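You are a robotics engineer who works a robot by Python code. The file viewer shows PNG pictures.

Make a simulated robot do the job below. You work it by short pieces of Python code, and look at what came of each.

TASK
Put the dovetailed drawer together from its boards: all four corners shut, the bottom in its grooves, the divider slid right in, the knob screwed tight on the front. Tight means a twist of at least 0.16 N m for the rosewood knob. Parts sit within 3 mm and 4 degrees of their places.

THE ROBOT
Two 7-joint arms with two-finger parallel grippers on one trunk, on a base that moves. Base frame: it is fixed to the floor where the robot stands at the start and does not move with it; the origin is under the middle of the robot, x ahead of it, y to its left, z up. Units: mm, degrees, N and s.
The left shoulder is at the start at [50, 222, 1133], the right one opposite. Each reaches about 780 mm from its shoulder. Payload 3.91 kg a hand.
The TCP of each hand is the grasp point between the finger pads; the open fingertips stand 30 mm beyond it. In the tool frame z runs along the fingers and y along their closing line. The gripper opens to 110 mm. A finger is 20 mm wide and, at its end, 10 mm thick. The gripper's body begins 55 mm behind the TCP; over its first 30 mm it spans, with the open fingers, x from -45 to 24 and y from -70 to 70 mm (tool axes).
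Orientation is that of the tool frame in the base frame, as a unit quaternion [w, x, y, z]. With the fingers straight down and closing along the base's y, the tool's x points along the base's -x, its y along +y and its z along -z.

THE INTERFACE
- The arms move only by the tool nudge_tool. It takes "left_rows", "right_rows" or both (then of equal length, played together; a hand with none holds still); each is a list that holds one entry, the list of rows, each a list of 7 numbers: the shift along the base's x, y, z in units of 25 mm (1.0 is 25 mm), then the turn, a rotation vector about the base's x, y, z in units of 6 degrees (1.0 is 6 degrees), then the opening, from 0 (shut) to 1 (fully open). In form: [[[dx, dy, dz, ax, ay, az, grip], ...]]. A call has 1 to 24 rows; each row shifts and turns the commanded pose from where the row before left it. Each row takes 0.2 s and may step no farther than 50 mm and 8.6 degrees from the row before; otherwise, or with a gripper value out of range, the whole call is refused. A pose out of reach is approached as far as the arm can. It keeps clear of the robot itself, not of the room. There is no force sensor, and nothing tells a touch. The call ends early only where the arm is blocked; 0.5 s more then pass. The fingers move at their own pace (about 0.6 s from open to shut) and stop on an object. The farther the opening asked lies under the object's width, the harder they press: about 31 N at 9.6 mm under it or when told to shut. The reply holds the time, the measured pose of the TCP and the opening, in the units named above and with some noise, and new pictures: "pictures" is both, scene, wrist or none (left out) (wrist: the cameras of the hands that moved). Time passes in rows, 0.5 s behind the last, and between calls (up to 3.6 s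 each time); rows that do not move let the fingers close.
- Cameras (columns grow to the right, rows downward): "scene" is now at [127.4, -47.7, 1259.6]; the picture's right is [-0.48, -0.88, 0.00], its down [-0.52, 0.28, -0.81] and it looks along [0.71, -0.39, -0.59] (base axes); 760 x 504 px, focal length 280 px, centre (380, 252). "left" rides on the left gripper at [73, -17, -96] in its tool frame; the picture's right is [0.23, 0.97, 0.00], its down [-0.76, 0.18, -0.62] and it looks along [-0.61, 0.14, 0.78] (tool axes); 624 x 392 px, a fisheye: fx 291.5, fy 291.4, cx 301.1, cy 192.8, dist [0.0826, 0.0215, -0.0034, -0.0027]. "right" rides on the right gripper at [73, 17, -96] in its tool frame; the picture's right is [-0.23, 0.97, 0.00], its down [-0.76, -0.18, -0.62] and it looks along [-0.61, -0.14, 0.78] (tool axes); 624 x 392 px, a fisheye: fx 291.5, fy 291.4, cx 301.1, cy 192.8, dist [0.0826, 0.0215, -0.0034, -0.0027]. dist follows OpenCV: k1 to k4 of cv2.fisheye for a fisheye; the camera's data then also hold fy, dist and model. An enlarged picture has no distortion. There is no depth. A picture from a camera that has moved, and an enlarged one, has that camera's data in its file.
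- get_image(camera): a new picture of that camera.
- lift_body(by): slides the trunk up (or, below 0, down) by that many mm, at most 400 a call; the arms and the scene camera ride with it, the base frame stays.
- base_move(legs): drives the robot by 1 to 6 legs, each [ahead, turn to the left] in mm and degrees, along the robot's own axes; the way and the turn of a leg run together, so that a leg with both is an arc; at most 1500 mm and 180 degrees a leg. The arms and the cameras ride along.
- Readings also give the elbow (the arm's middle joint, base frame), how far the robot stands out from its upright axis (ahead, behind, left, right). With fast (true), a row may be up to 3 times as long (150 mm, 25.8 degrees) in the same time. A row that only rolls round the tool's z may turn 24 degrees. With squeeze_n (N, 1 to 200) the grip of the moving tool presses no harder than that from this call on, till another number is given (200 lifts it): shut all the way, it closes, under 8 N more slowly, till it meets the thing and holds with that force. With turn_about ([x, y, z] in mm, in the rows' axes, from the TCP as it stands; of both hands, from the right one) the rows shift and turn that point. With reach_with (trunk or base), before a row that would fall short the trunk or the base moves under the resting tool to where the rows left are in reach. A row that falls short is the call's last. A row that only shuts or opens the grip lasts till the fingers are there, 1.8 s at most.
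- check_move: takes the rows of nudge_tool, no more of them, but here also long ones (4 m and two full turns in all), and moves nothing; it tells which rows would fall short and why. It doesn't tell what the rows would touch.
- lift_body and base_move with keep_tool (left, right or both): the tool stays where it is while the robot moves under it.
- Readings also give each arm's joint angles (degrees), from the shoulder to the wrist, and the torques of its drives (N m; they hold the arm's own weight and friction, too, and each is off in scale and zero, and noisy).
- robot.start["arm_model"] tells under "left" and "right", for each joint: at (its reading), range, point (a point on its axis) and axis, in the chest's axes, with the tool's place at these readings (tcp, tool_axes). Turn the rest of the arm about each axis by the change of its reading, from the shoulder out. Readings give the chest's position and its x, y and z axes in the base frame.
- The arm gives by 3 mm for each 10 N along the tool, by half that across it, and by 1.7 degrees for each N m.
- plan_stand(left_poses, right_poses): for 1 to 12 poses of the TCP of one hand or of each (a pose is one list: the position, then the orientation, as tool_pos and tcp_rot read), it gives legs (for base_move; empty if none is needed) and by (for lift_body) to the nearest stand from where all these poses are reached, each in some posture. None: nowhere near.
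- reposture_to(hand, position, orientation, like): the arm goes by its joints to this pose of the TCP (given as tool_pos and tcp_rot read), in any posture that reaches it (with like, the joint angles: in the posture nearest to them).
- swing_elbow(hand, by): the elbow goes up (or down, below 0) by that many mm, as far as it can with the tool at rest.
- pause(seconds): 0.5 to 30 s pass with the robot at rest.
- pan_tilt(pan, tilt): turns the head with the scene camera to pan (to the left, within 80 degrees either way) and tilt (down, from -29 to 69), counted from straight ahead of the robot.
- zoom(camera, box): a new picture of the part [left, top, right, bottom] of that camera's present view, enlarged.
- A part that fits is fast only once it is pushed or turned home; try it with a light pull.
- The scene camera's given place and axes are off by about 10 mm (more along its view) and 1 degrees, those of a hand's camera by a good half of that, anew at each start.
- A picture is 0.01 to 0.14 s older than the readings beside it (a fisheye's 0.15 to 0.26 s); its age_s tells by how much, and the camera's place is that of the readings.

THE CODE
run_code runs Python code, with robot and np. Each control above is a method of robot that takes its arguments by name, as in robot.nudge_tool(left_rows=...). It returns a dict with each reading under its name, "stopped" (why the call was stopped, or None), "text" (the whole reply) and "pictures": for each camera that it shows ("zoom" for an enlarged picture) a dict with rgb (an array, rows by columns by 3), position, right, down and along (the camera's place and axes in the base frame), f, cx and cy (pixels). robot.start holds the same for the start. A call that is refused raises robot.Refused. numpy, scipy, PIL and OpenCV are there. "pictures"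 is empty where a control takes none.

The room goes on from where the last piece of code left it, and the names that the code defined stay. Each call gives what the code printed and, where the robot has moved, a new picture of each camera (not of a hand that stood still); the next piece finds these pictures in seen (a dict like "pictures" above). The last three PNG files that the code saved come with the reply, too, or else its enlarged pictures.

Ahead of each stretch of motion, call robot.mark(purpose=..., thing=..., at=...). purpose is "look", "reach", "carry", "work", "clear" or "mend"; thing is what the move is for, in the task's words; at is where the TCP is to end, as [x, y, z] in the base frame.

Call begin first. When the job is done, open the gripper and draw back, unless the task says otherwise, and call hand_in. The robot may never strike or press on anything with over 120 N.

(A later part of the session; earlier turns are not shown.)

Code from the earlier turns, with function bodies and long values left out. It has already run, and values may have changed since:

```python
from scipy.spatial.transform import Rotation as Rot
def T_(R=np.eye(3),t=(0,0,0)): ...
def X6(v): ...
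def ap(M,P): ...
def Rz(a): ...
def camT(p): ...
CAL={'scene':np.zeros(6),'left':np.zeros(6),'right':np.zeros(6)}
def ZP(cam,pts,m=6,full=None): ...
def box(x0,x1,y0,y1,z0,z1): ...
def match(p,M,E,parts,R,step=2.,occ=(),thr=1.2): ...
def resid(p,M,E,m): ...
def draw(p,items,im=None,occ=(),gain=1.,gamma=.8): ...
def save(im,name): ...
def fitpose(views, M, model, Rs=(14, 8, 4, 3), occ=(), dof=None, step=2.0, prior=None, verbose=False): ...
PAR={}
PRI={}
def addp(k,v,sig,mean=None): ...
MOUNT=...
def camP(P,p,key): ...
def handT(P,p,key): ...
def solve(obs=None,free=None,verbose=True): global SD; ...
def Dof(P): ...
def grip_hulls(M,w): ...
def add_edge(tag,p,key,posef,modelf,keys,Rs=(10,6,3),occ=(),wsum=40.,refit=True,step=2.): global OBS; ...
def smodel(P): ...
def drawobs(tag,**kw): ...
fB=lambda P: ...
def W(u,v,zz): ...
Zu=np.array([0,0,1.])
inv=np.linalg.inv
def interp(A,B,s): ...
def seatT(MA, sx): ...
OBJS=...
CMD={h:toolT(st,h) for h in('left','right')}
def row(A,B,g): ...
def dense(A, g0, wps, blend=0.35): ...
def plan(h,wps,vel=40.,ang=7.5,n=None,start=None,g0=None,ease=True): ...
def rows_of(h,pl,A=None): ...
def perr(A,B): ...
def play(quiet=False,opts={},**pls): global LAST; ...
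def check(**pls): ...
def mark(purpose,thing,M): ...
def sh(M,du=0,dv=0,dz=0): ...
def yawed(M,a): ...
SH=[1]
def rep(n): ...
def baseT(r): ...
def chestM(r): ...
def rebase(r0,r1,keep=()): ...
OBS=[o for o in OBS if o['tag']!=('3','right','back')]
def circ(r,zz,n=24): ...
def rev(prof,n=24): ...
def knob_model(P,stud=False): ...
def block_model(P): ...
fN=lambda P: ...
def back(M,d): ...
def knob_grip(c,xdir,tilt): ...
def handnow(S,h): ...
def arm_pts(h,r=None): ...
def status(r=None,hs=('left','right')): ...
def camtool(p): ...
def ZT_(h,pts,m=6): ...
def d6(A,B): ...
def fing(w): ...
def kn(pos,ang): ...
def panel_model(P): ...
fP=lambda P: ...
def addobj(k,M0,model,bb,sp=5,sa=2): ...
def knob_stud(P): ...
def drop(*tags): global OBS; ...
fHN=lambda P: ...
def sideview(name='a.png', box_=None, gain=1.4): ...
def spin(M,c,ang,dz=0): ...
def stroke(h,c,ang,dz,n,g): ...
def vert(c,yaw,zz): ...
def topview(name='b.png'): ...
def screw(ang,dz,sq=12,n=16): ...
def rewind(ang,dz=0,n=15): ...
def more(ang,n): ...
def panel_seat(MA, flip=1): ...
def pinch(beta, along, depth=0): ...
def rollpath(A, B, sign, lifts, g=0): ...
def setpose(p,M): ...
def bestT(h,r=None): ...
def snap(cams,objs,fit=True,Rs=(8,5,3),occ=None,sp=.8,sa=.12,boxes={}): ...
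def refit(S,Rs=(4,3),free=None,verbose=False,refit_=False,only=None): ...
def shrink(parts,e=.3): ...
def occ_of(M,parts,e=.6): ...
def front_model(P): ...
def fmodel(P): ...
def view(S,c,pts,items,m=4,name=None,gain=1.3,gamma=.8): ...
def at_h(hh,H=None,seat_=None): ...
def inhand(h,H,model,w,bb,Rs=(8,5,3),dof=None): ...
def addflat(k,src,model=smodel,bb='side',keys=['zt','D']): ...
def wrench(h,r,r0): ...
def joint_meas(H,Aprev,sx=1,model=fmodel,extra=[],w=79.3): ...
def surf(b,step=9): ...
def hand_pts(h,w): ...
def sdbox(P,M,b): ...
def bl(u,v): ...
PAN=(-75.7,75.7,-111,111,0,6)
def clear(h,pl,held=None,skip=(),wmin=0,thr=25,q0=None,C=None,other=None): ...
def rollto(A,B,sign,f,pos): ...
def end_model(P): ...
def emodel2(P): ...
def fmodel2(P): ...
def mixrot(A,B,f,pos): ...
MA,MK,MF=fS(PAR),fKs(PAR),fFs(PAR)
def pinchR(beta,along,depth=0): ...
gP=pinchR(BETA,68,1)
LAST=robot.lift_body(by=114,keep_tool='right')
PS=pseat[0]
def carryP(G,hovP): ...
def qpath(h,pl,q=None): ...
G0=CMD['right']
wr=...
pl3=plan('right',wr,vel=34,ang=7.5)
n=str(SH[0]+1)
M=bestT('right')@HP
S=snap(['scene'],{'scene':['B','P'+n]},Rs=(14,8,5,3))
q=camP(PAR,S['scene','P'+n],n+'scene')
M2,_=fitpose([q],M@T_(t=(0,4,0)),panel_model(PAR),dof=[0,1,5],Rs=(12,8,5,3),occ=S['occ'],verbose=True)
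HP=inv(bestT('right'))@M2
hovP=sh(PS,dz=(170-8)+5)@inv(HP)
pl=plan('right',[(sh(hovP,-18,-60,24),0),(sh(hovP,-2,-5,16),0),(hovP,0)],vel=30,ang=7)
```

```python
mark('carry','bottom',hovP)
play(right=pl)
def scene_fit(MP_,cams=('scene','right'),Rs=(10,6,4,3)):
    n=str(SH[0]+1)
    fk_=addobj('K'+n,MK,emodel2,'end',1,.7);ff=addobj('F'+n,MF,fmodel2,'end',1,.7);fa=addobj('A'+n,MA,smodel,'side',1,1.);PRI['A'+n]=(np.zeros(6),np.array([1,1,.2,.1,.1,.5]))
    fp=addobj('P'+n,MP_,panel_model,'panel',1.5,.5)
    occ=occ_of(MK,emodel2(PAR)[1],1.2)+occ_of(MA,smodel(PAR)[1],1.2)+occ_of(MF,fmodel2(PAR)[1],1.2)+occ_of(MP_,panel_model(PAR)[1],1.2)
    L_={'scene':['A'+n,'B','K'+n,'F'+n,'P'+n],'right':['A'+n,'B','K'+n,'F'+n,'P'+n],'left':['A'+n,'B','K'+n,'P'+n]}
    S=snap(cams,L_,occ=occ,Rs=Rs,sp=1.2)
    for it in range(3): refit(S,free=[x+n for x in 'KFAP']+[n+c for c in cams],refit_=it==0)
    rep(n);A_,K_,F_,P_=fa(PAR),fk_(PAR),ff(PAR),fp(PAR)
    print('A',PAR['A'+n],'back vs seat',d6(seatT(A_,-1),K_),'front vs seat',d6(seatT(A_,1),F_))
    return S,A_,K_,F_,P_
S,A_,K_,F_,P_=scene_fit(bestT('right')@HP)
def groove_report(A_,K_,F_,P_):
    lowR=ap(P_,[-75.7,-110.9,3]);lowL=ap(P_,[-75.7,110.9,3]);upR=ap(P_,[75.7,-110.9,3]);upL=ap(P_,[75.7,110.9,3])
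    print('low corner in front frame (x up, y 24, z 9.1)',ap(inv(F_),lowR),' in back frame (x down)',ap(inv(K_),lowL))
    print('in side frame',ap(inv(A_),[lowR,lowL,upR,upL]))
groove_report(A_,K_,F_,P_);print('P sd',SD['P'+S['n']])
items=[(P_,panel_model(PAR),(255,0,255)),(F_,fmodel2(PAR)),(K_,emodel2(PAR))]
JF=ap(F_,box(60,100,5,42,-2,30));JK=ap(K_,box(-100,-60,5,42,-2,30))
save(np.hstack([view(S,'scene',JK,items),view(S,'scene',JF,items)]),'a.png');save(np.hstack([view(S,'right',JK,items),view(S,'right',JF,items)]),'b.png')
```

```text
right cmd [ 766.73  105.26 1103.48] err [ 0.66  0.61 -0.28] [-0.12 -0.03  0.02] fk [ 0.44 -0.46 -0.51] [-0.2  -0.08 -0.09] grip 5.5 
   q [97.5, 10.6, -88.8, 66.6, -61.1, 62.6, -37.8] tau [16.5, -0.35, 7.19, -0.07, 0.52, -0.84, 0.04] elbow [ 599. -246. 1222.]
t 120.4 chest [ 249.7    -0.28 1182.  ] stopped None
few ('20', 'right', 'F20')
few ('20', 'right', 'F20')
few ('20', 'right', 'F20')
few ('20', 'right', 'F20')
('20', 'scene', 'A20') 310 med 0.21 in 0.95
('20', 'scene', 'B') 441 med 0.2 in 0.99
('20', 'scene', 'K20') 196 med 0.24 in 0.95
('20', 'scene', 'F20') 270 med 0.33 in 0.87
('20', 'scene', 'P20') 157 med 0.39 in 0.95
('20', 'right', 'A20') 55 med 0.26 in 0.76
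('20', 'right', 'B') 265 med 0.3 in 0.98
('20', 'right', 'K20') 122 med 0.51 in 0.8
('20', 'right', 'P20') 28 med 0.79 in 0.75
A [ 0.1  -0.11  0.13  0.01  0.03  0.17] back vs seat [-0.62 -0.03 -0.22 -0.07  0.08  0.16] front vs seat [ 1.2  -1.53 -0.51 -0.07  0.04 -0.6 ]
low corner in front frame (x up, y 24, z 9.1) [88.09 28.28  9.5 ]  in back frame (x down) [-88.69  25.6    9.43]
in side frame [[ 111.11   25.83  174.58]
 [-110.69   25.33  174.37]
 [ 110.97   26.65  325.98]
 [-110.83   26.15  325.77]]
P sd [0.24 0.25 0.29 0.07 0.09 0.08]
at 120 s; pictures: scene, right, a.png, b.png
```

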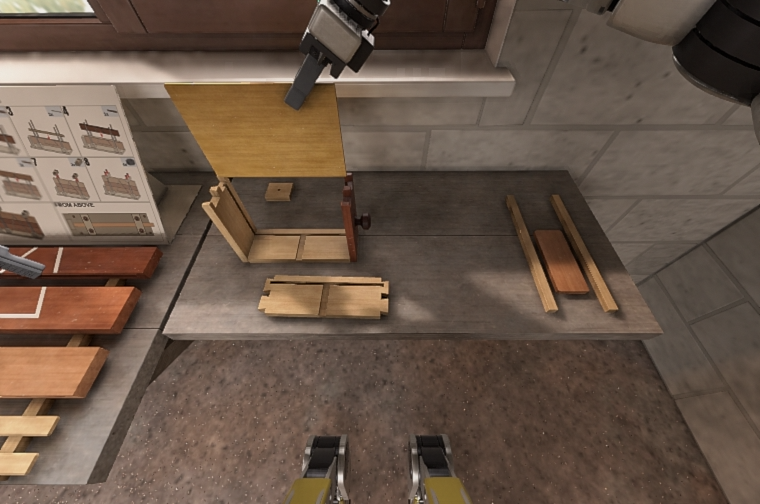

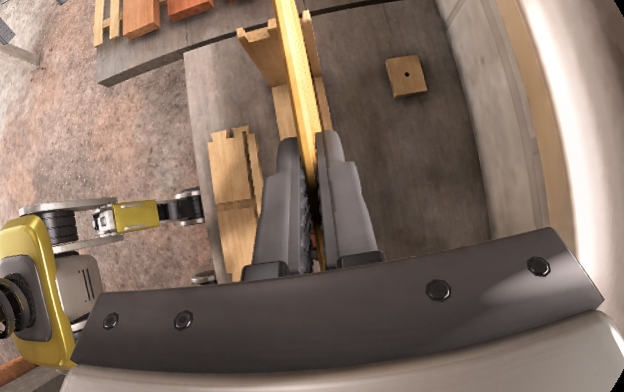

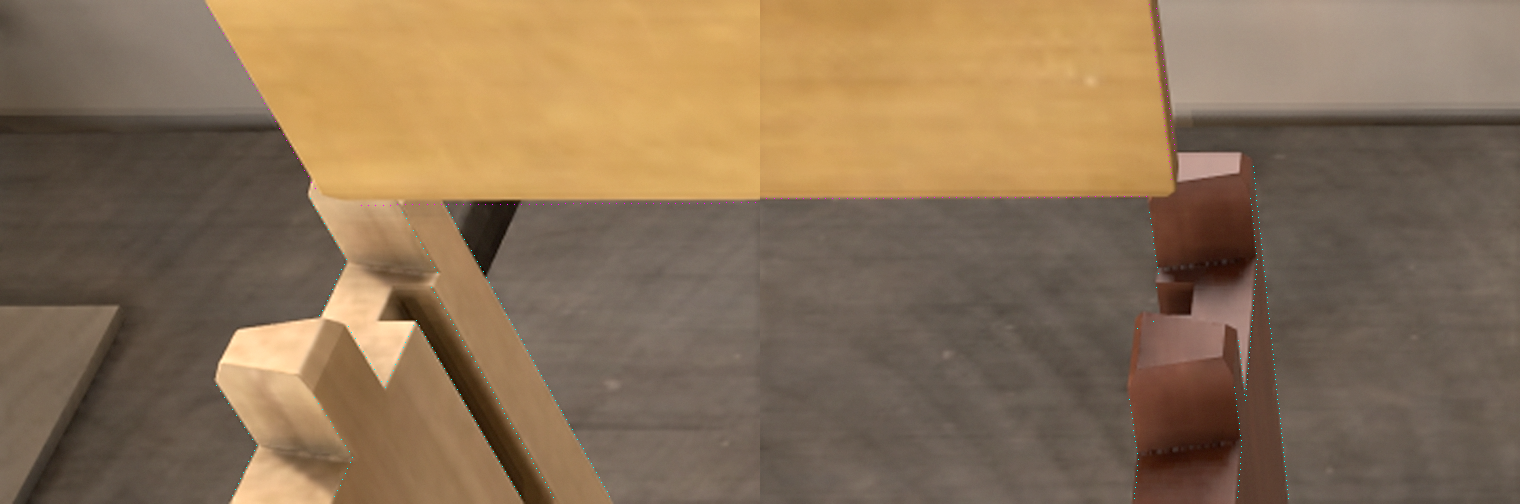

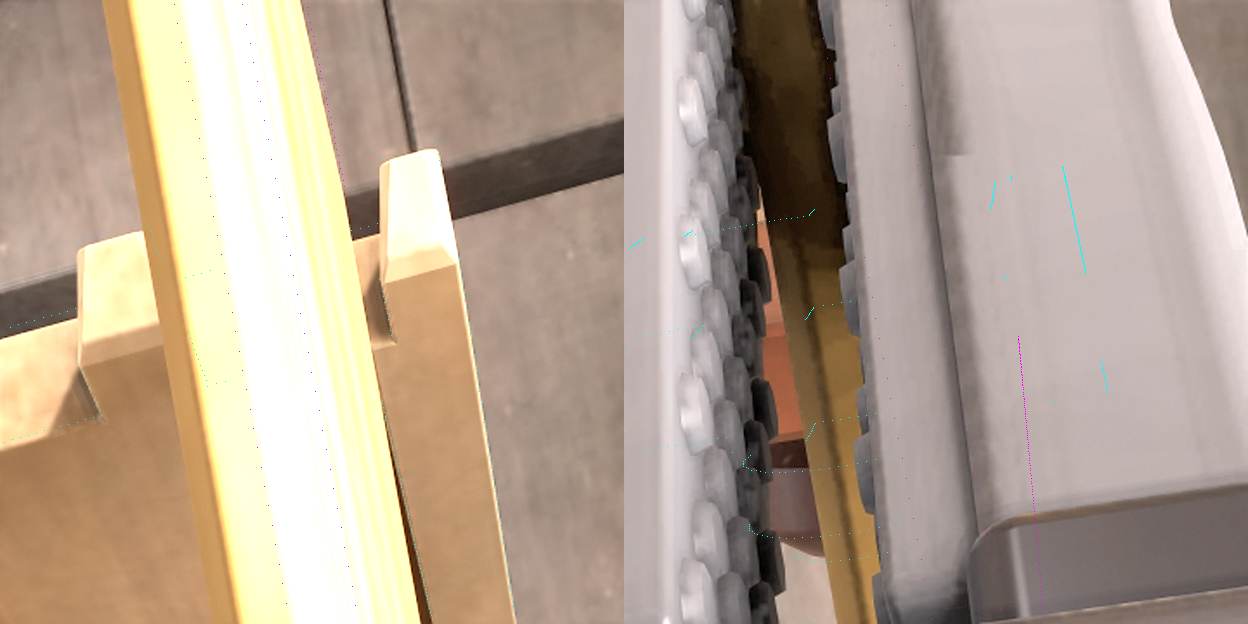

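```python
n=S['n']
def panel_top(P):
    lx,ly,t,c,cl=P['PD'];x,y=lx/2,ly/2
    E=[((x-cl,-y+45,zz),(x-cl,y-2,zz)) for zz in(0,t)]
    return np.array(E,float),[box(-x+cl,x-cl-.5,-y,y,.3,t-.3)]
def tied_fit(S,HPin,Ain,extra_left=False):
    n=S['n'];global OBS
    OBS=[o for o in OBS if o['tag'][0]!=n]
    addp('tA'+n,np.zeros(6),[1,1,.15,.05,.05,.5]);addp('tF'+n,np.zeros(6),[.15,.3,.3,.3,.4,.1]);addp('tK'+n,np.zeros(6),[.15,.3,.3,.3,.4,.1]);addp('tP'+n,np.zeros(6),[2,2,.4,.25,.25,1])
    fa=lambda P:Ain@X6(P['tA'+n]);ff=lambda P:seatT(fa(P),1)@X6(P['tF'+n]);fk_=lambda P:seatT(fa(P),-1)@X6(P['tK'+n])
    fp=lambda P:handT(P,S['right'],n+'right')@HPin@X6(P['tP'+n])
    PAR[n+'right'][:]=0
    spec={'A':(fa,smodel,['tA'+n]),'F':(ff,fmodel2,['tA'+n,'tF'+n]),'K':(fk_,emodel2,['tA'+n,'tK'+n]),'P':(fp,panel_model,['tP'+n,n+'right']),'B':(fB,smodel,[])}
    for it in range(4):
        for key,p in S.items():
            if not isinstance(key,tuple): continue
            c,k=key;f,m,ks=spec[k[0]]
            if (c,k[0])==('right','F'): continue
            if (c,k[0])==('right','P'): m=panel_top
            if k[0]=='P' and it==0: continue
            add_edge((n,c,k),p,n+c,f,m,ks,Rs=(6,4,3),occ=S['occ'] if (c,k[0])!=('right','P') else grip_hulls(handnow(S,'right'),6),refit=(k[0]=='B' and it==0) or (it==1 and key==('scene','P'+n)))
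        solve(obs=[o for o in OBS if o['tag'][0]==n],free=['t'+x+n for x in 'AFKP']+[n+'scene',n+'right',n+'left'],verbose=False)
    rep(n)
    for k in['t'+x+n for x in 'AFKP']+[n+'scene',n+'right']: print(k,PAR[k],SD[k])
    return fa(PAR),fk_(PAR),ff(PAR),fp(PAR)
A_,K_,F_,P_=tied_fit(S,HP,MA);groove_report(A_,K_,F_,P_)
items=[(P_,panel_model(PAR),(255,0,255)),(F_,fmodel2(PAR)),(K_,emodel2(PAR))]
save(np.hstack([view(S,'scene',JK,items),view(S,'scene',JF,items)]),'a.png');save(np.hstack([drawobs((n,'right','P'+n)),drawobs((n,'right','K'+n))]),'b.png')
```

```text
('20', 'scene', 'A20') 309 med 0.23 in 0.94
('20', 'scene', 'B') 441 med 0.16 in 0.98
('20', 'scene', 'K20') 195 med 0.21 in 0.95
('20', 'scene', 'F20') 274 med 0.26 in 0.85
('20', 'scene', 'P20') 157 med 0.31 in 0.97
('20', 'right', 'A20') 60 med 0.29 in 0.98
('20', 'right', 'B') 262 med 0.3 in 0.98
('20', 'right', 'K20') 114 med 0.5 in 0.82
('20', 'right', 'P20') 22 med 0.51 in 0.77
tA20 [ 0.3  -0.15  0.17  0.   -0.    0.09] [0.12 0.1  0.12 0.04 0.04 0.06]
tF20 [-0.02 -0.12 -0.22 -0.08 -0.08 -0.01] [0.15 0.27 0.11 0.12 0.09 0.1 ]
tK20 [-0.07  0.   -0.34 -0.11 -0.11  0.02] [0.12 0.11 0.11 0.11 0.07 0.06]
tP20 [-1.16 -0.3  -0.15  0.11 -0.23 -0.05] [0.28 0.31 0.1  0.07 0.07 0.09]
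20scene [-0.42 -0.69 -0.52 -0.06  0.05 -0.01] [0.58 0.55 0.31 0.06 0.06 0.03]
20right [ 1.5   0.52 -1.31  0.09 -0.    0.13] [0.42 0.34 0.28 0.06 0.07 0.05]
low corner in front frame (x up, y 24, z 9.1) [90.2  25.05  8.86]  in back frame (x down) [-89.59  25.32  10.04]
in side frame [[ 111.28   24.92  175.18]
 [-110.52   25.31  174.68]
 [ 110.94   24.57  326.58]
 [-110.86   24.95  326.08]]
at 120 s; pictures: a.png, b.png
```

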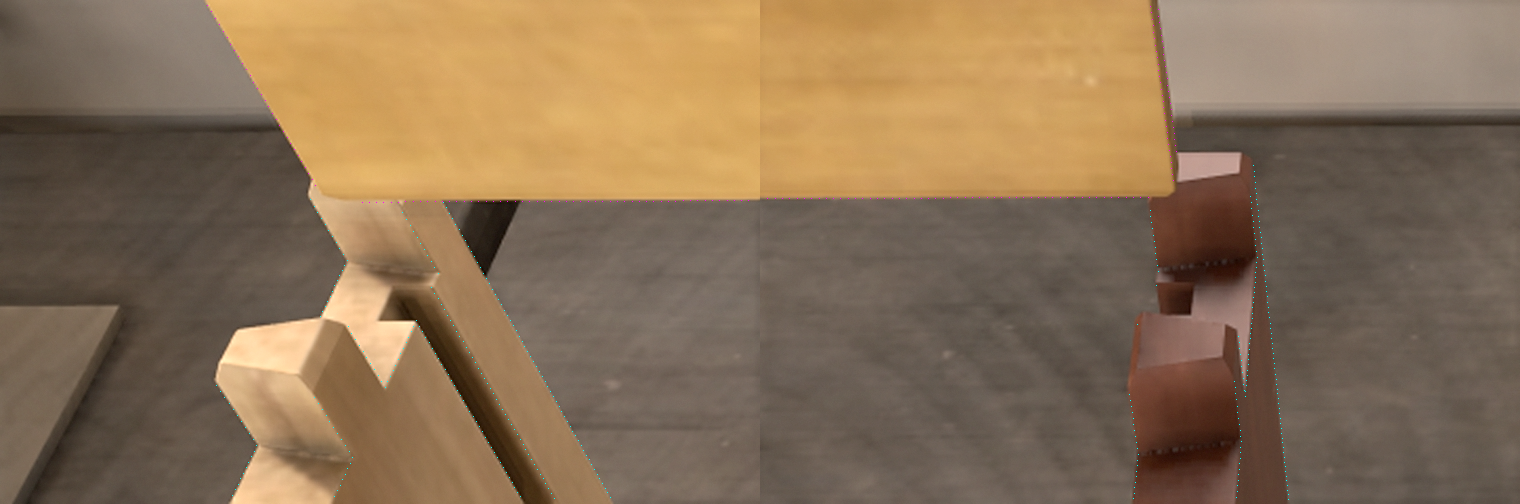

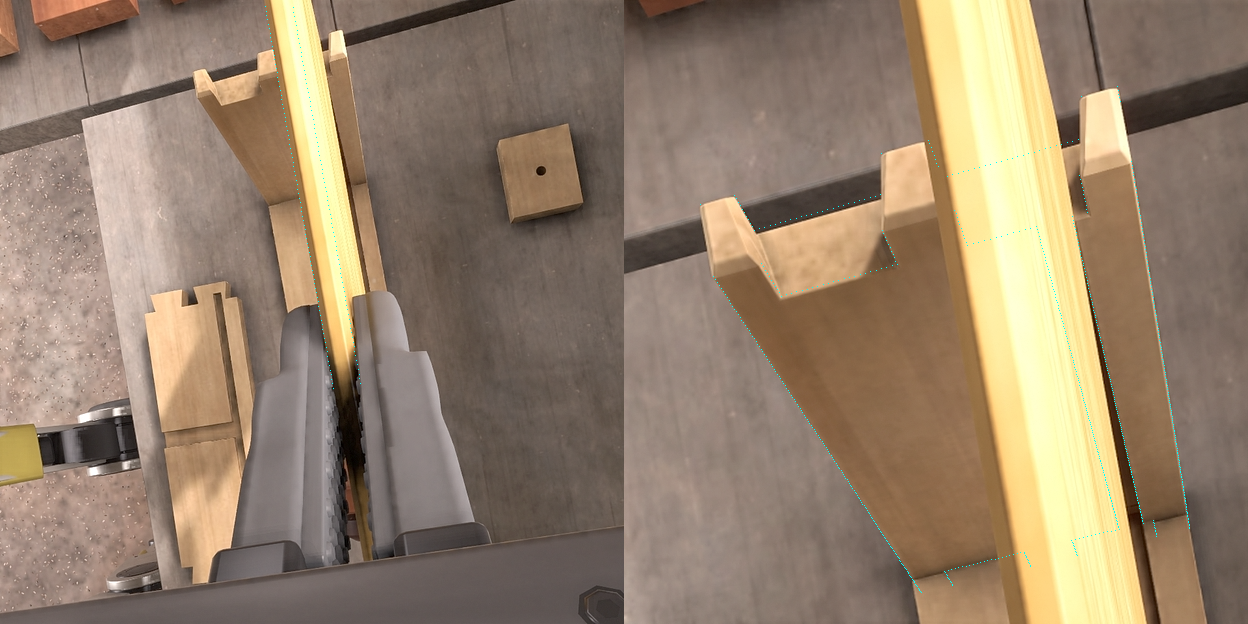

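```python
MA,MK,MF=A_,K_,F_;R_free=LAST
PS=panel_seat(MA,1)@T_(t=(0,0,3))@T_(Rz(180))@T_(t=(0,0,-3));PS=T_(t=-MA[:3,0]*.1)@PS
Hc=inv(CMD['right'])@P_;HP=inv(handnow(S,'right'))@P_
print('now vs target',d6(sh(PS,dz=167),P_))
def atP(low): return sh(PS,dz=low-8)@inv(Hc)
pl=[(atP(x),0) for x in(173,168,163,159,156,153,149,144)]
mark('work','bottom into grooves',atP(8))
play(right=pl);print(wrench('right',LAST,R_free))
def quick(MP_,HPin):
    n=str(SH[0]+1)
    for k,M,m,b in(('K',MK,emodel2,'end'),('F',MF,fmodel2,'end'),('A',MA,smodel,'side'),('P',MP_,panel_model,'panel')): OBJS[k+n]=((lambda P,M=M:M),m,b,[])
    occ=occ_of(MK,emodel2(PAR)[1],1.2)+occ_of(MA,smodel(PAR)[1],1.2)+occ_of(MF,fmodel2(PAR)[1],1.2)+occ_of(MP_,panel_model(PAR)[1],1.2)
    L_=['A'+n,'B','K'+n,'F'+n,'P'+n]
    S=snap(['scene','right'],{'scene':L_,'right':L_},occ=occ,fit=False,sp=1.2)
    return (S,)+tied_fit(S,HPin,MA)
S,A_,K_,F_,P_=quick(CMD['right']@Hc,HP);groove_report(A_,K_,F_,P_)
JF=ap(F_,box(45,90,5,42,-2,30));JK=ap(K_,box(-90,-45,5,42,-2,30))
save(np.hstack([view(S,'scene',JK,[]),view(S,'scene',JF,[])]),'a.png')
```

```text
now vs target [-0.06 -0.33 -1.33 -0.1  -0.13  0.13]
right cmd [ 765.69  105.39 1072.4 ] err [-1.5   0.99 -0.3 ] [ 0.24 -0.23  0.4 ] fk [-1.67  0.93 -0.33] [ 0.26 -0.24  0.37] grip 5.6 
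   q [94.2, 11.3, -89.8, 68.5, -62.6, 59.4, -38.9] tau [15.46, -1.17, 5.55, -0.32, 0.09, -0.05, -0.01] elbow [ 603. -252. 1204.]
t 122.3 chest [ 249.47   -0.27 1182.  ] stopped None
(array([ 0.38,  0.69, -2.55]), array([-0.65,  0.08,  0.15]))
('21', 'scene', 'A21') 311 med 0.28 in 0.95
('21', 'scene', 'B') 441 med 0.19 in 0.98
('21', 'scene', 'K21') 132 med 1.33 in 0.45
('21', 'scene', 'F21') 266 med 0.3 in 0.86
('21', 'scene', 'P21') 77 med 1.34 in 0.43
('21', 'right', 'A21') 57 med 0.3 in 0.95
('21', 'right', 'B') 264 med 0.22 in 0.99
('21', 'right', 'K21') 91 med 0.62 in 0.75
('21', 'right', 'P21') 22 med 0.23 in 0.91
tA21 [-0.19  0.1   0.08  0.01 -0.04 -0.06] [0.12 0.1  0.12 0.04 0.04 0.06]
tF21 [-0.02 -0.12 -0.28  0.12 -0.03 -0.01] [0.15 0.27 0.11 0.12 0.09 0.1 ]
tK21 [-0.07  0.13 -0.95  0.67  0.14  0.03] [0.13 0.11 0.12 0.15 0.08 0.06]
tP21 [1.03 1.78 0.68 0.44 0.22 0.16] [0.3  0.33 0.11 0.08 0.09 0.13]
21scene [-0.16  0.04 -0.44  0.02  0.01 -0.02] [0.58 0.58 0.32 0.06 0.06 0.03]
21right [ 0.31  0.97 -0.91 -0.02  0.26  0.22] [0.41 0.34 0.29 0.06 0.07 0.05]
low corner in front frame (x up, y 24, z 9.1) [58.82 22.84 13.08]  in back frame (x down) [-60.93  19.48   5.93]
in side frame [[ 107.12   22.68  143.8 ]
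 [-114.65   19.5   146.  ]
 [ 108.62   22.76  295.19]
 [-113.15   19.58  297.39]]
at 122 s; pictures: scene, right, a.png
```

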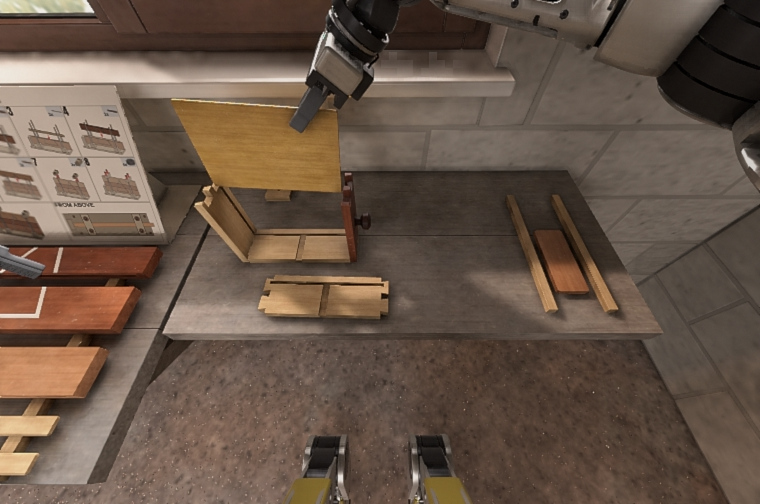

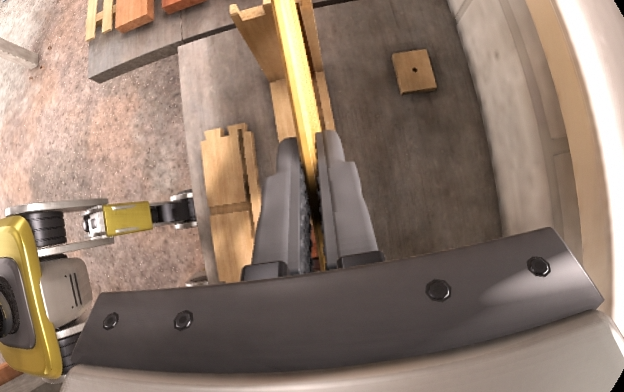

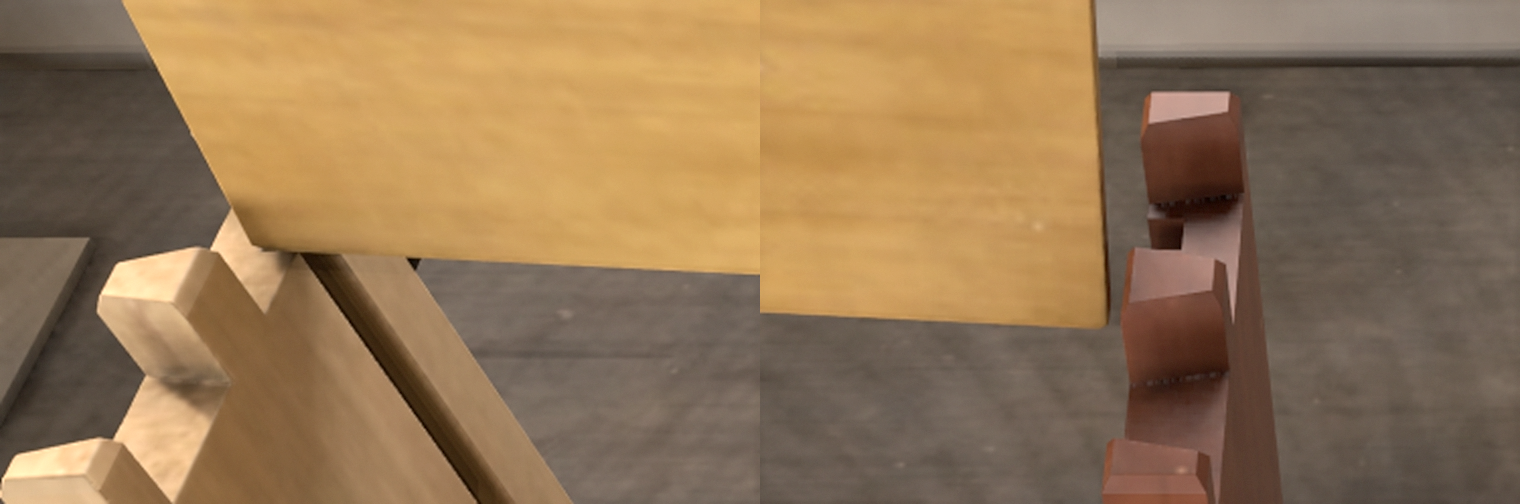

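```python
n=S['n']
def pivot(M,pt,axis,ang): return M@T_(t=pt)@T_(Rot.from_rotvec(np.radians(ang)*np.array(axis,float)).as_matrix())@T_(t=-np.array(pt,float))
def search(q,Ms,model,occ,R=3):
    sc=[]
    for M in Ms:
        m=match(q,M,*model,R,3.,occ);r=resid(q,M,model[0],m)/np.maximum(m['w'],1e-6) if len(m['I']) else np.array([9.])
        sc.append(np.sum(np.minimum(m['w'],1)*np.exp(-.5*(r/1.5)**2)) if len(m['I']) else 0)
    return np.array(sc)
Pz=ZP('scene',ap(P_,box(-85,85,-130,130,0,6)),6,S['scene']);qP=camP(PAR,Pz,n+'scene')
P0=handnow(S,'right')@HP;angs=np.arange(-8,8.1,.25);gc=[64,-58,3]
sc=search(qP,[pivot(P0,gc,(0,0,1),a) for a in angs],panel_model(PAR),S['occ'][:14]);a=angs[sc.argmax()];print('pivot',a,sc.max())
P1,_=fitpose([qP],pivot(P0,gc,(0,0,1),a),panel_model(PAR),dof=[0,1,5],Rs=(6,4,3),occ=S['occ'][:14],verbose=True);print(d6(P0,P1))
Kz=ZP('scene',ap(MK,box(-90,90,-45,45,-25,20)),6,S['scene']);qK=camP(PAR,Kz,n+'scene')
Kr=ZP('right',ap(MK,box(-90,90,-45,45,-25,20)),6,S['right']);setpose(Kr,camT(S['right']));qKr=camP(PAR,Kr,n+'right')
oc=S['occ'][:14]+occ_of(P1,panel_model(PAR)[1],-.5)+occ_of(MA,smodel(PAR)[1],1.2)
angs=np.arange(-9,9.1,.25)
sc=sum(search(q_,[pivot(MK,[85,0,1.5],(0,1,0),a) for a in angs],emodel2(PAR),oc) for q_ in(qK,qKr));a=angs[sc.argmax()];print('back lean',a,sc.max())
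K1,_=fitpose([qK,qKr],pivot(MK,[85,0,1.5],(0,1,0),a),emodel2(PAR),Rs=(6,4,3),occ=oc,verbose=True);print('back vs seat',d6(seatT(MA,-1),K1))
groove_report(MA,K1,MF,P1)
save(np.hstack([draw(qP,[(P1,panel_model(PAR))]),draw(qK,[(K1,emodel2(PAR))],occ=oc)]),'a.png')
save(np.hstack([draw(qKr,[(K1,emodel2(PAR)),(P1,panel_model(PAR),(255,0,255))]),view(S,'right',ap(K1,box(-86,-60,5,42,-2,20)),[],gain=1.0,gamma=1.2)]),'b.png')
view(S,'scene',ap(K1,box(-80,-62,12,32,0,18)),[],m=1,name='c.png',gain=1.1,gamma=1);
```

```text
pivot -4.25 83.91045796356106
n 157 med 0.43 in 0.9
[ 4.84  5.05  0.    0.    0.   -3.65]
back lean -4.25 185.6486655387796
n 305 med 0.25 in 0.83
back vs seat [ 0.12 -0.   -6.54 -0.02 -4.38  0.11]
low corner in front frame (x up, y 24, z 9.1) [55.7  22.83 21.9 ]  in back frame (x down) [-72.01  21.6    9.19]
in side frame [[  98.27   22.73  140.65]
 [-122.89   21.46  157.42]
 [ 109.72   22.26  291.62]
 [-111.44   20.99  308.39]]
at 122 s; pictures: a.png, b.png, c.png
```

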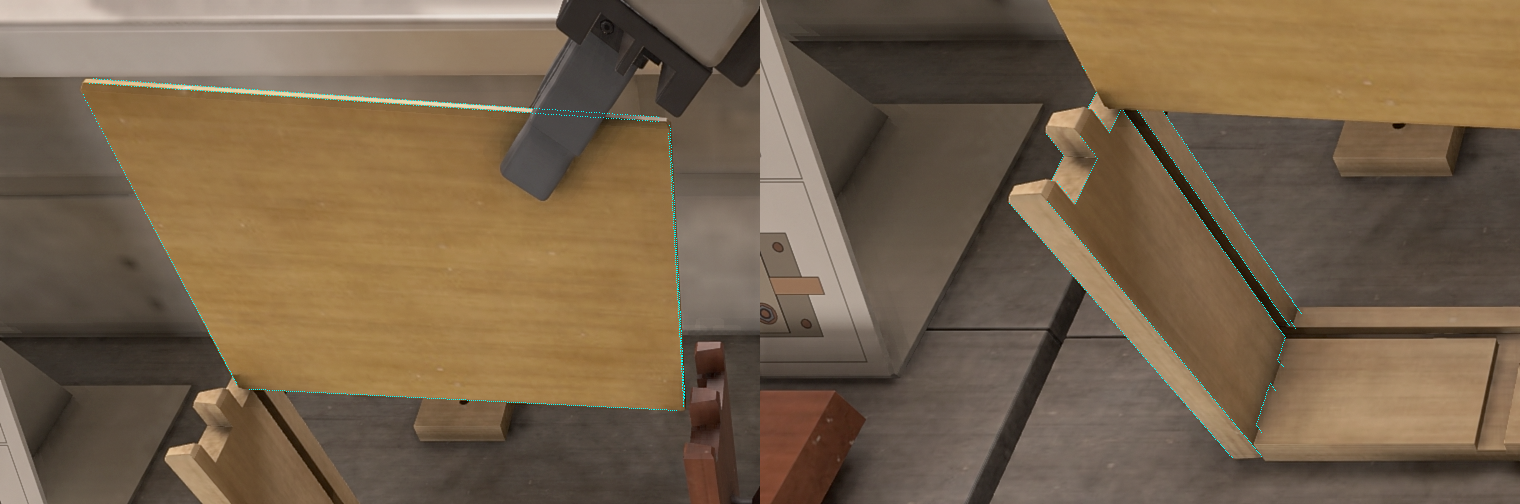

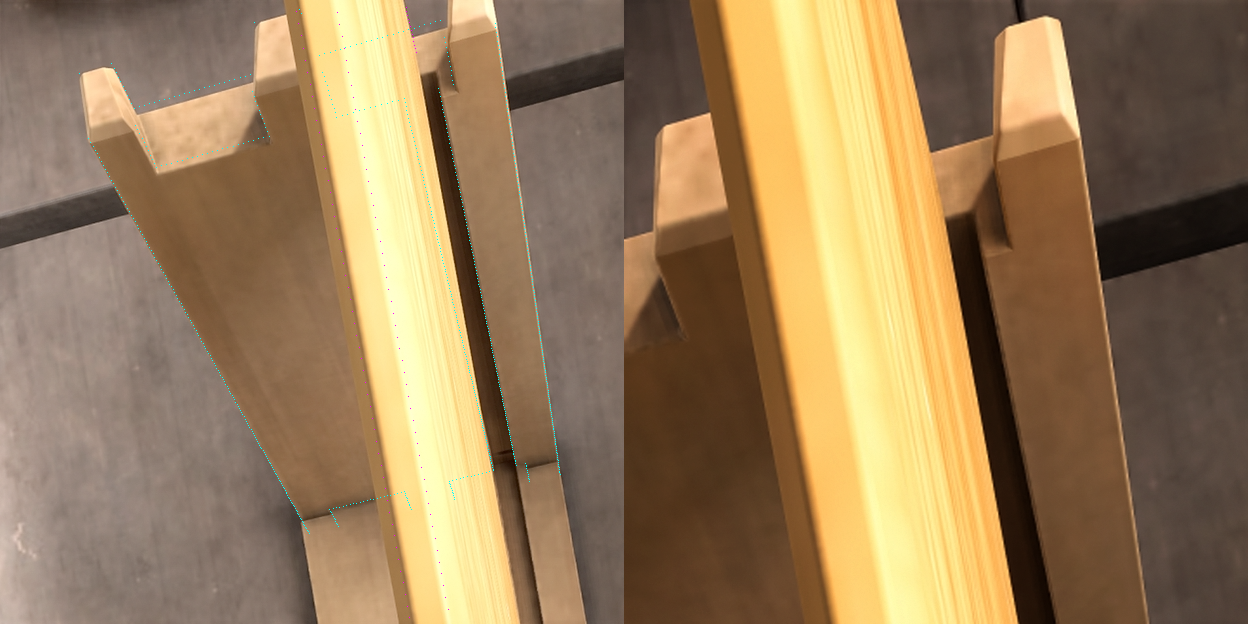

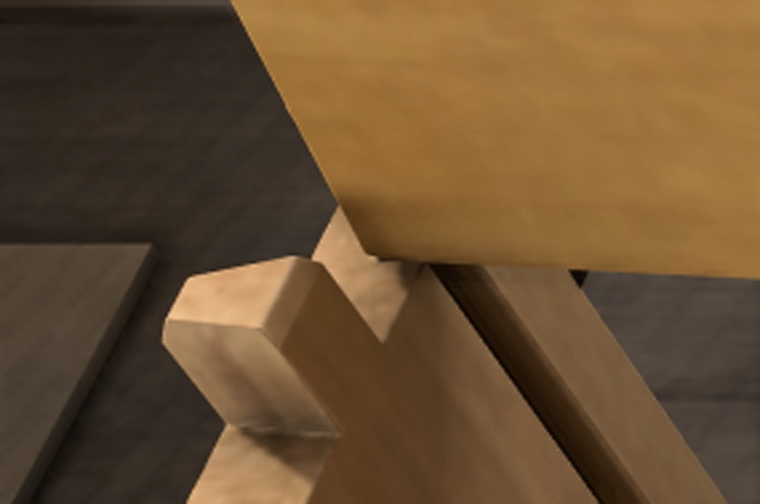

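```python
cL=ap(P1,[-75.7,110.9,3]);xA,yA=MA[:3,0],MA[:3,1]
def about(c,axis,ang): return T_(t=c)@T_(Rot.from_rotvec(np.radians(ang)*np.array(axis)).as_matrix())@T_(t=-np.array(c))
sgn=1 if ap(about(cL,yA,1)@P1,[-75.7,-110.9,3])[2]>ap(P1,[-75.7,-110.9,3])[2] else -1
C0=CMD['right'].copy()
def Dl(ang,dx,dy,dz): return T_(t=xA*dx+yA*dy+Zu*dz)@about(cL,yA,sgn*ang)
steps=[(1.5,0,-.2,-.3),(3.5,0,-.5,-.6),(5.1,1,-.7,-.8),(5.3,4,-.7,-1),(5.3,7.5,-.7,-1),(5.3,10.3,-.7,-1),(5.3,11.7,-.7,-1),(4.9,11.8,-.3,1.5),(4.35,11.8,.5,4)]
for s_ in steps[2:]: print(ap(inv(MA)@Dl(*s_)@P1,[[-75.7,-110.9,3],[-75.7,110.9,3]]).ravel())
pl=[(Dl(*s_)@C0,0) for s_ in steps]
mark('mend','bottom and back',pl[-1][0])
play(right=pl)
HP=inv(handnow(S,'right'))@P1
```

```text
[  99.89   22.03  159.58 -121.89   20.76  156.62]
[ 102.88   22.03  160.15 -118.89   20.76  156.42]
[ 106.38   22.03  160.15 -115.39   20.76  156.42]
[ 109.18   22.03  160.15 -112.59   20.76  156.42]
[ 110.58   22.03  160.15 -111.19   20.76  156.42]
[ 110.7    22.43  161.1  -111.09   21.16  158.92]
[ 110.71   23.22  161.47 -111.09   21.95  161.42]
right cmd [ 766.24  104.48 1090.68] err [-0.36  1.58 -1.28] [-0.46 -0.2   0.33] fk [-1.47  1.25 -0.79] [-0.43 -0.1   0.39] grip 5.5 
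   q [98.0, 8.5, -90.5, 65.1, -62.6, 65.0, -37.1] tau [16.43, -0.39, 7.39, -0.76, 0.64, -0.8, -0.04] elbow [ 600. -238. 1224.]
t 124.4 chest [ 249.61   -0.32 1182.  ] stopped None
at 125 s; pictures: scene, right
```

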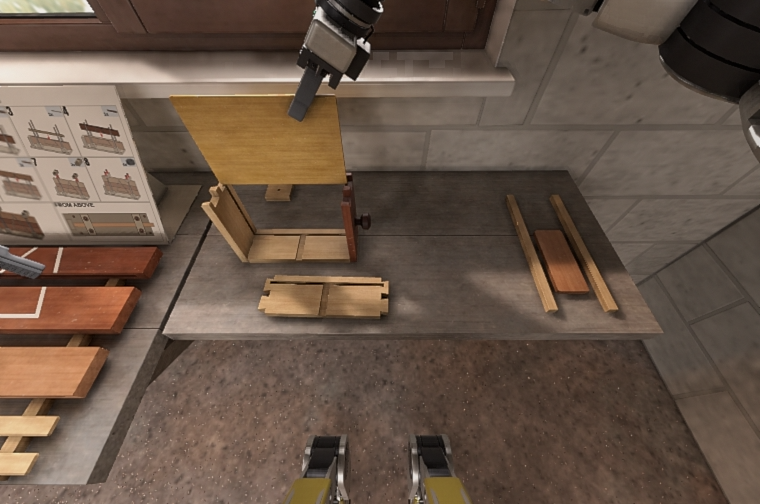

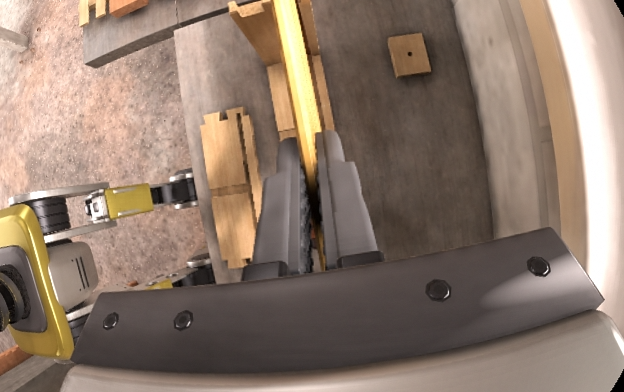

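```python
print('camera in panel frame',ap(inv(HP)@MOUNT['right']@X6(CAL['right']),[0,0,0]))
def panel_top(P):
    lx,ly,t,c,cl=P['PD'];x,y=lx/2,ly/2
    far=0 if ap(inv(HP)@MOUNT['right']@X6(CAL['right']),[0,0,0])[2]<3 else t
    E=[((x-cl,a,t-far),(x-cl,a+30,t-far)) for a in(-55,-25,5,35)]+[((-x+cl,a,far),(-x+cl,a+30,far)) for a in(-10,20,50,80)]
    return np.array(E,float),[box(-x+cl+1,x-cl-1,-y,y,1,t-1)]
def quick(MP_,HPin):
    n=str(SH[0]+1)
    for k,M,m,b in(('K',MK,emodel2,'end'),('F',MF,fmodel2,'end'),('A',MA,smodel,'side'),('P',MP_,panel_model,'panel')): OBJS[k+n]=((lambda P,M=M:M),m,b,[])
    occ=occ_of(MK,emodel2(PAR)[1],1.2)+occ_of(MA,smodel(PAR)[1],1.2)+occ_of(MF,fmodel2(PAR)[1],1.2)+occ_of(MP_,panel_model(PAR)[1],1.2)
    L_=['A'+n,'B','K'+n,'F'+n,'P'+n]
    S=snap(['scene','right'],{'scene':L_,'right':L_[:4]+[('P'+n,box(-76,-70,-30,111,0,6))]},occ=occ,fit=False,sp=1.2)
    # first find the bottom's in-plane pose in the hand from the scene view
    q=camP(PAR,S['scene','P'+n],n+'scene');P0=bestT('right')@HPin;angs=np.arange(-3,3.1,.25)
    sc=search(q,[pivot(P0,gc,(0,0,1),a) for a in angs],panel_model(PAR),S['occ'][:14])
    P1,_=fitpose([q],pivot(P0,gc,(0,0,1),angs[sc.argmax()]),panel_model(PAR),dof=[0,1,5],Rs=(8,5,3),occ=S['occ']);print('slip',d6(P0,P1))
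    return (S,)+tied_fit(S,inv(bestT('right'))@P1,MA)
S,A_,K_,F_,P_=quick(bestT('right')@HP,HP);groove_report(A_,K_,F_,P_);n=S['n']
items=[(P_,panel_model(PAR),(255,0,255)),(F_,fmodel2(PAR)),(K_,emodel2(PAR))]
JF=ap(F_,box(62,84,12,34,0,20));JK=ap(K_,box(-84,-62,12,34,0,20))
save(np.hstack([view(S,'scene',JK,items,m=1),view(S,'scene',JF,items,m=1)]),'a.png');save(np.hstack([drawobs((n,'right','P'+n),gamma=1.2),drawobs((n,'right','K'+n),gamma=1.2)]),'b.png')
```

```text
camera in panel frame [190.35 -66.39  -8.13]
slip [ 2.16  0.28  0.    0.    0.   -1.01]
('22', 'scene', 'A22') 312 med 0.32 in 0.95
('22', 'scene', 'B') 439 med 0.18 in 0.98
('22', 'scene', 'K22') 187 med 0.24 in 0.96
('22', 'scene', 'F22') 269 med 0.26 in 0.85
('22', 'scene', 'P22') 137 med 0.35 in 0.98
('22', 'right', 'A22') 98 med 0.32 in 0.95
('22', 'right', 'B') 299 med 0.21 in 0.98
('22', 'right', 'K22') 127 med 0.51 in 0.82
('22', 'right', 'P22') 54 med 0.07 in 1.0
tA22 [-0.14 -0.03  0.08  0.03 -0.01  0.  ] [0.11 0.09 0.12 0.04 0.04 0.06]
tF22 [-0.02 -0.1  -0.27  0.08 -0.03 -0.01] [0.15 0.27 0.11 0.12 0.08 0.1 ]
tK22 [-0.13 -0.1  -0.88  0.02 -0.12  0.08] [0.12 0.11 0.1  0.11 0.07 0.06]
tP22 [ 0.17 -0.98 -0.12 -0.1   0.06  0.12] [0.26 0.28 0.03 0.04 0.02 0.09]
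22scene [-0.27 -0.77 -0.21 -0.06  0.03  0.  ] [0.56 0.54 0.3  0.05 0.06 0.03]
22right [ 0.67  0.65  1.01 -0.01  0.04  0.1 ] [0.38 0.31 0.26 0.06 0.06 0.04]
low corner in front frame (x up, y 24, z 9.1) [75.79 23.34  9.22]  in back frame (x down) [-75.48  22.21  10.2 ]
in side frame [[ 110.97   23.22  160.78]
 [-110.83   22.    160.66]
 [ 110.89   23.08  312.18]
 [-110.91   21.86  312.06]]
at 125 s; pictures: a.png, b.png
```

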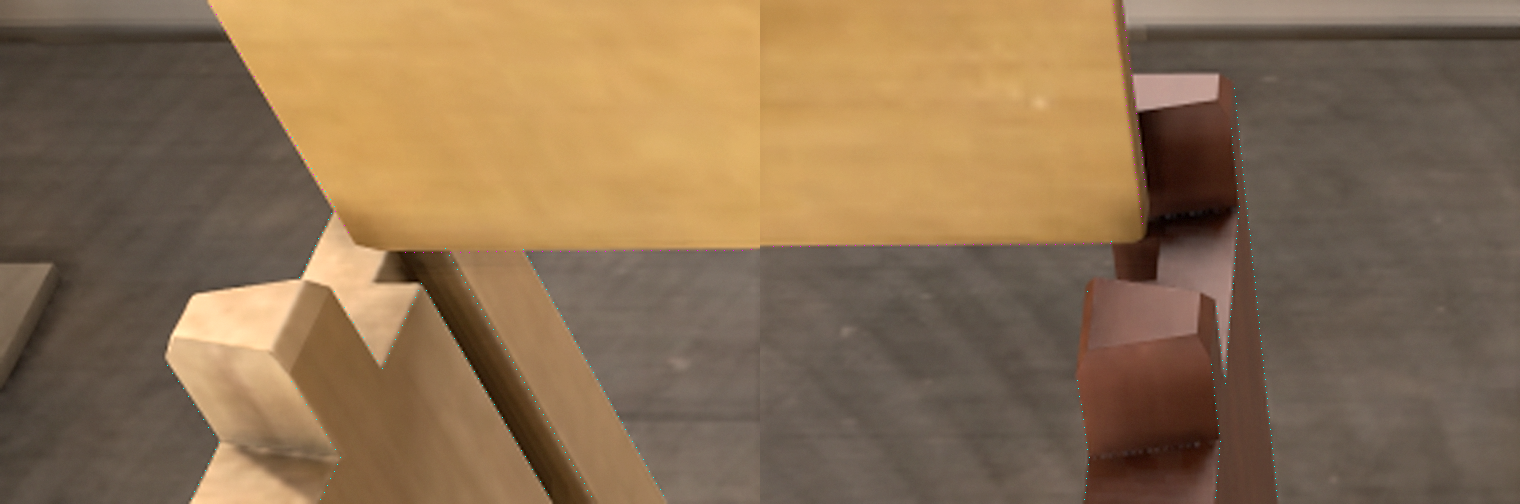

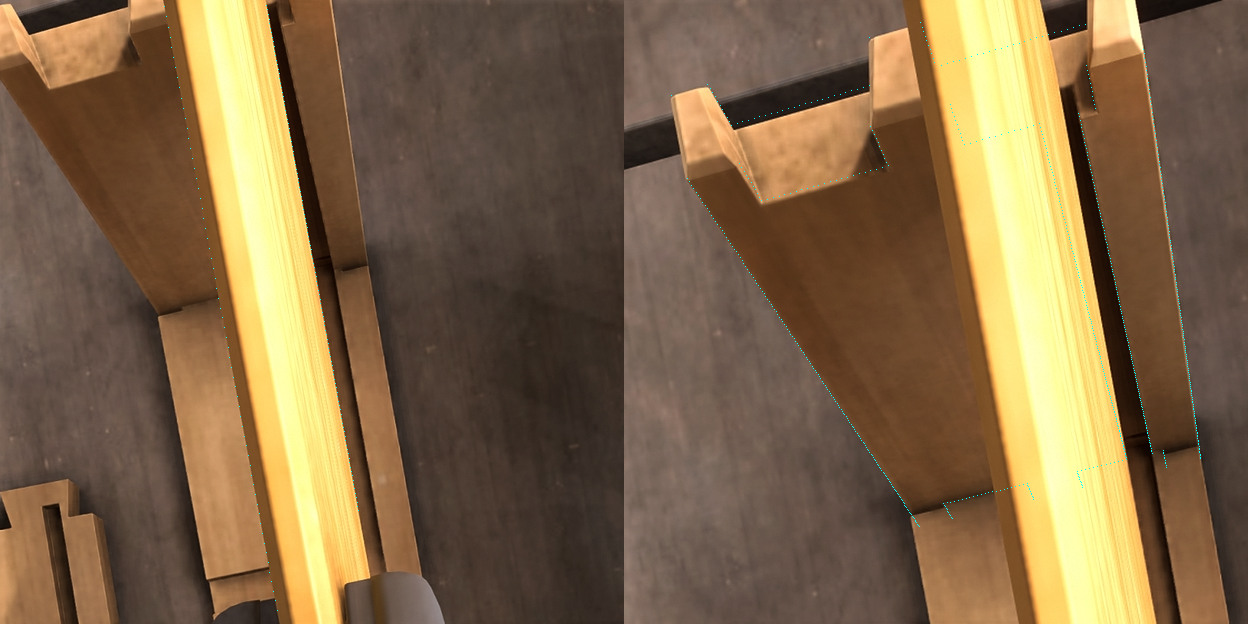

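```python
MA,MK,MF=A_,K_,F_
def pseatT(MA,dx=-.25): return T_(t=MA[:3,0]*dx)@panel_seat(MA,1)@T_(t=(0,0,3))@T_(Rz(180))@T_(t=(0,0,-3))
PS=pseatT(MA);HP=inv(handnow(S,'right'))@P_;Hc=inv(CMD['right'])@P_
mark('work','bottom into grooves',atP(8))
play(right=[(interp(CMD['right'],atP(158),.6),0),(atP(158),0)])
S,A_,K_,F_,P_=quick(bestT('right')@HP,HP);groove_report(A_,K_,F_,P_);n=S['n']
save(np.hstack([view(S,'scene',JK,[],m=1),view(S,'scene',JF,[],m=1)]),'a.png');save(drawobs((n,'right','P'+n),gamma=1.2),'b.png')
```

```text
right cmd [ 767.08  104.73 1087.92] err [-1.59  1.48 -1.22] [-0.59 -0.2   0.17] fk [-1.3   1.53 -0.67] [-0.63 -0.17  0.2 ] grip 5.5 
   q [97.9, 8.4, -90.8, 65.1, -62.9, 64.6, -36.6] tau [16.99, -0.75, 7.01, -0.43, 0.5, -0.76, 0.07] elbow [ 602. -235. 1220.]
t 125.3 chest [ 249.66   -0.19 1182.  ] stopped None
slip [ 0.3   0.79  0.    0.   -0.   -0.02]
('23', 'scene', 'A23') 310 med 0.23 in 0.95
('23', 'scene', 'B') 441 med 0.2 in 0.98
('23', 'scene', 'K23') 191 med 0.21 in 0.97
('23', 'scene', 'F23') 268 med 0.23 in 0.86
('23', 'scene', 'P23') 155 med 0.34 in 0.95
('23', 'right', 'A23') 99 med 0.46 in 0.85
('23', 'right', 'B') 292 med 0.23 in 0.99
('23', 'right', 'K23') 122 med 0.6 in 0.77
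('23', 'right', 'P23') 54 med 0.09 in 1.0
tA23 [ 0.    0.26 -0.02  0.03 -0.03 -0.06] [0.11 0.09 0.12 0.04 0.04 0.06]
tF23 [-0.01 -0.08 -0.3   0.12 -0.04 -0.01] [0.15 0.27 0.11 0.12 0.08 0.1 ]
tK23 [-0.06 -0.14 -1.07  0.08 -0.04  0.1 ] [0.12 0.11 0.1  0.1  0.07 0.06]
tP23 [-1.04 -0.23  0.09 -0.   -0.01  0.14] [0.28 0.29 0.03 0.04 0.02 0.09]
23scene [-0.34 -0.   -0.64  0.02  0.05  0.01] [0.57 0.54 0.3  0.05 0.06 0.03]
23right [ 0.6   0.54 -1.02  0.27  0.25 -0.2 ] [0.4  0.32 0.27 0.06 0.07 0.04]
low corner in front frame (x up, y 24, z 9.1) [74.16 23.58  8.94]  in back frame (x down) [-73.83  22.67  10.56]
in side frame [[ 111.26   23.47  159.15]
 [-110.54   22.39  158.93]
 [ 111.11   23.53  310.55]
 [-110.68   22.45  310.33]]
at 125 s; pictures: scene, a.png, b.png
```

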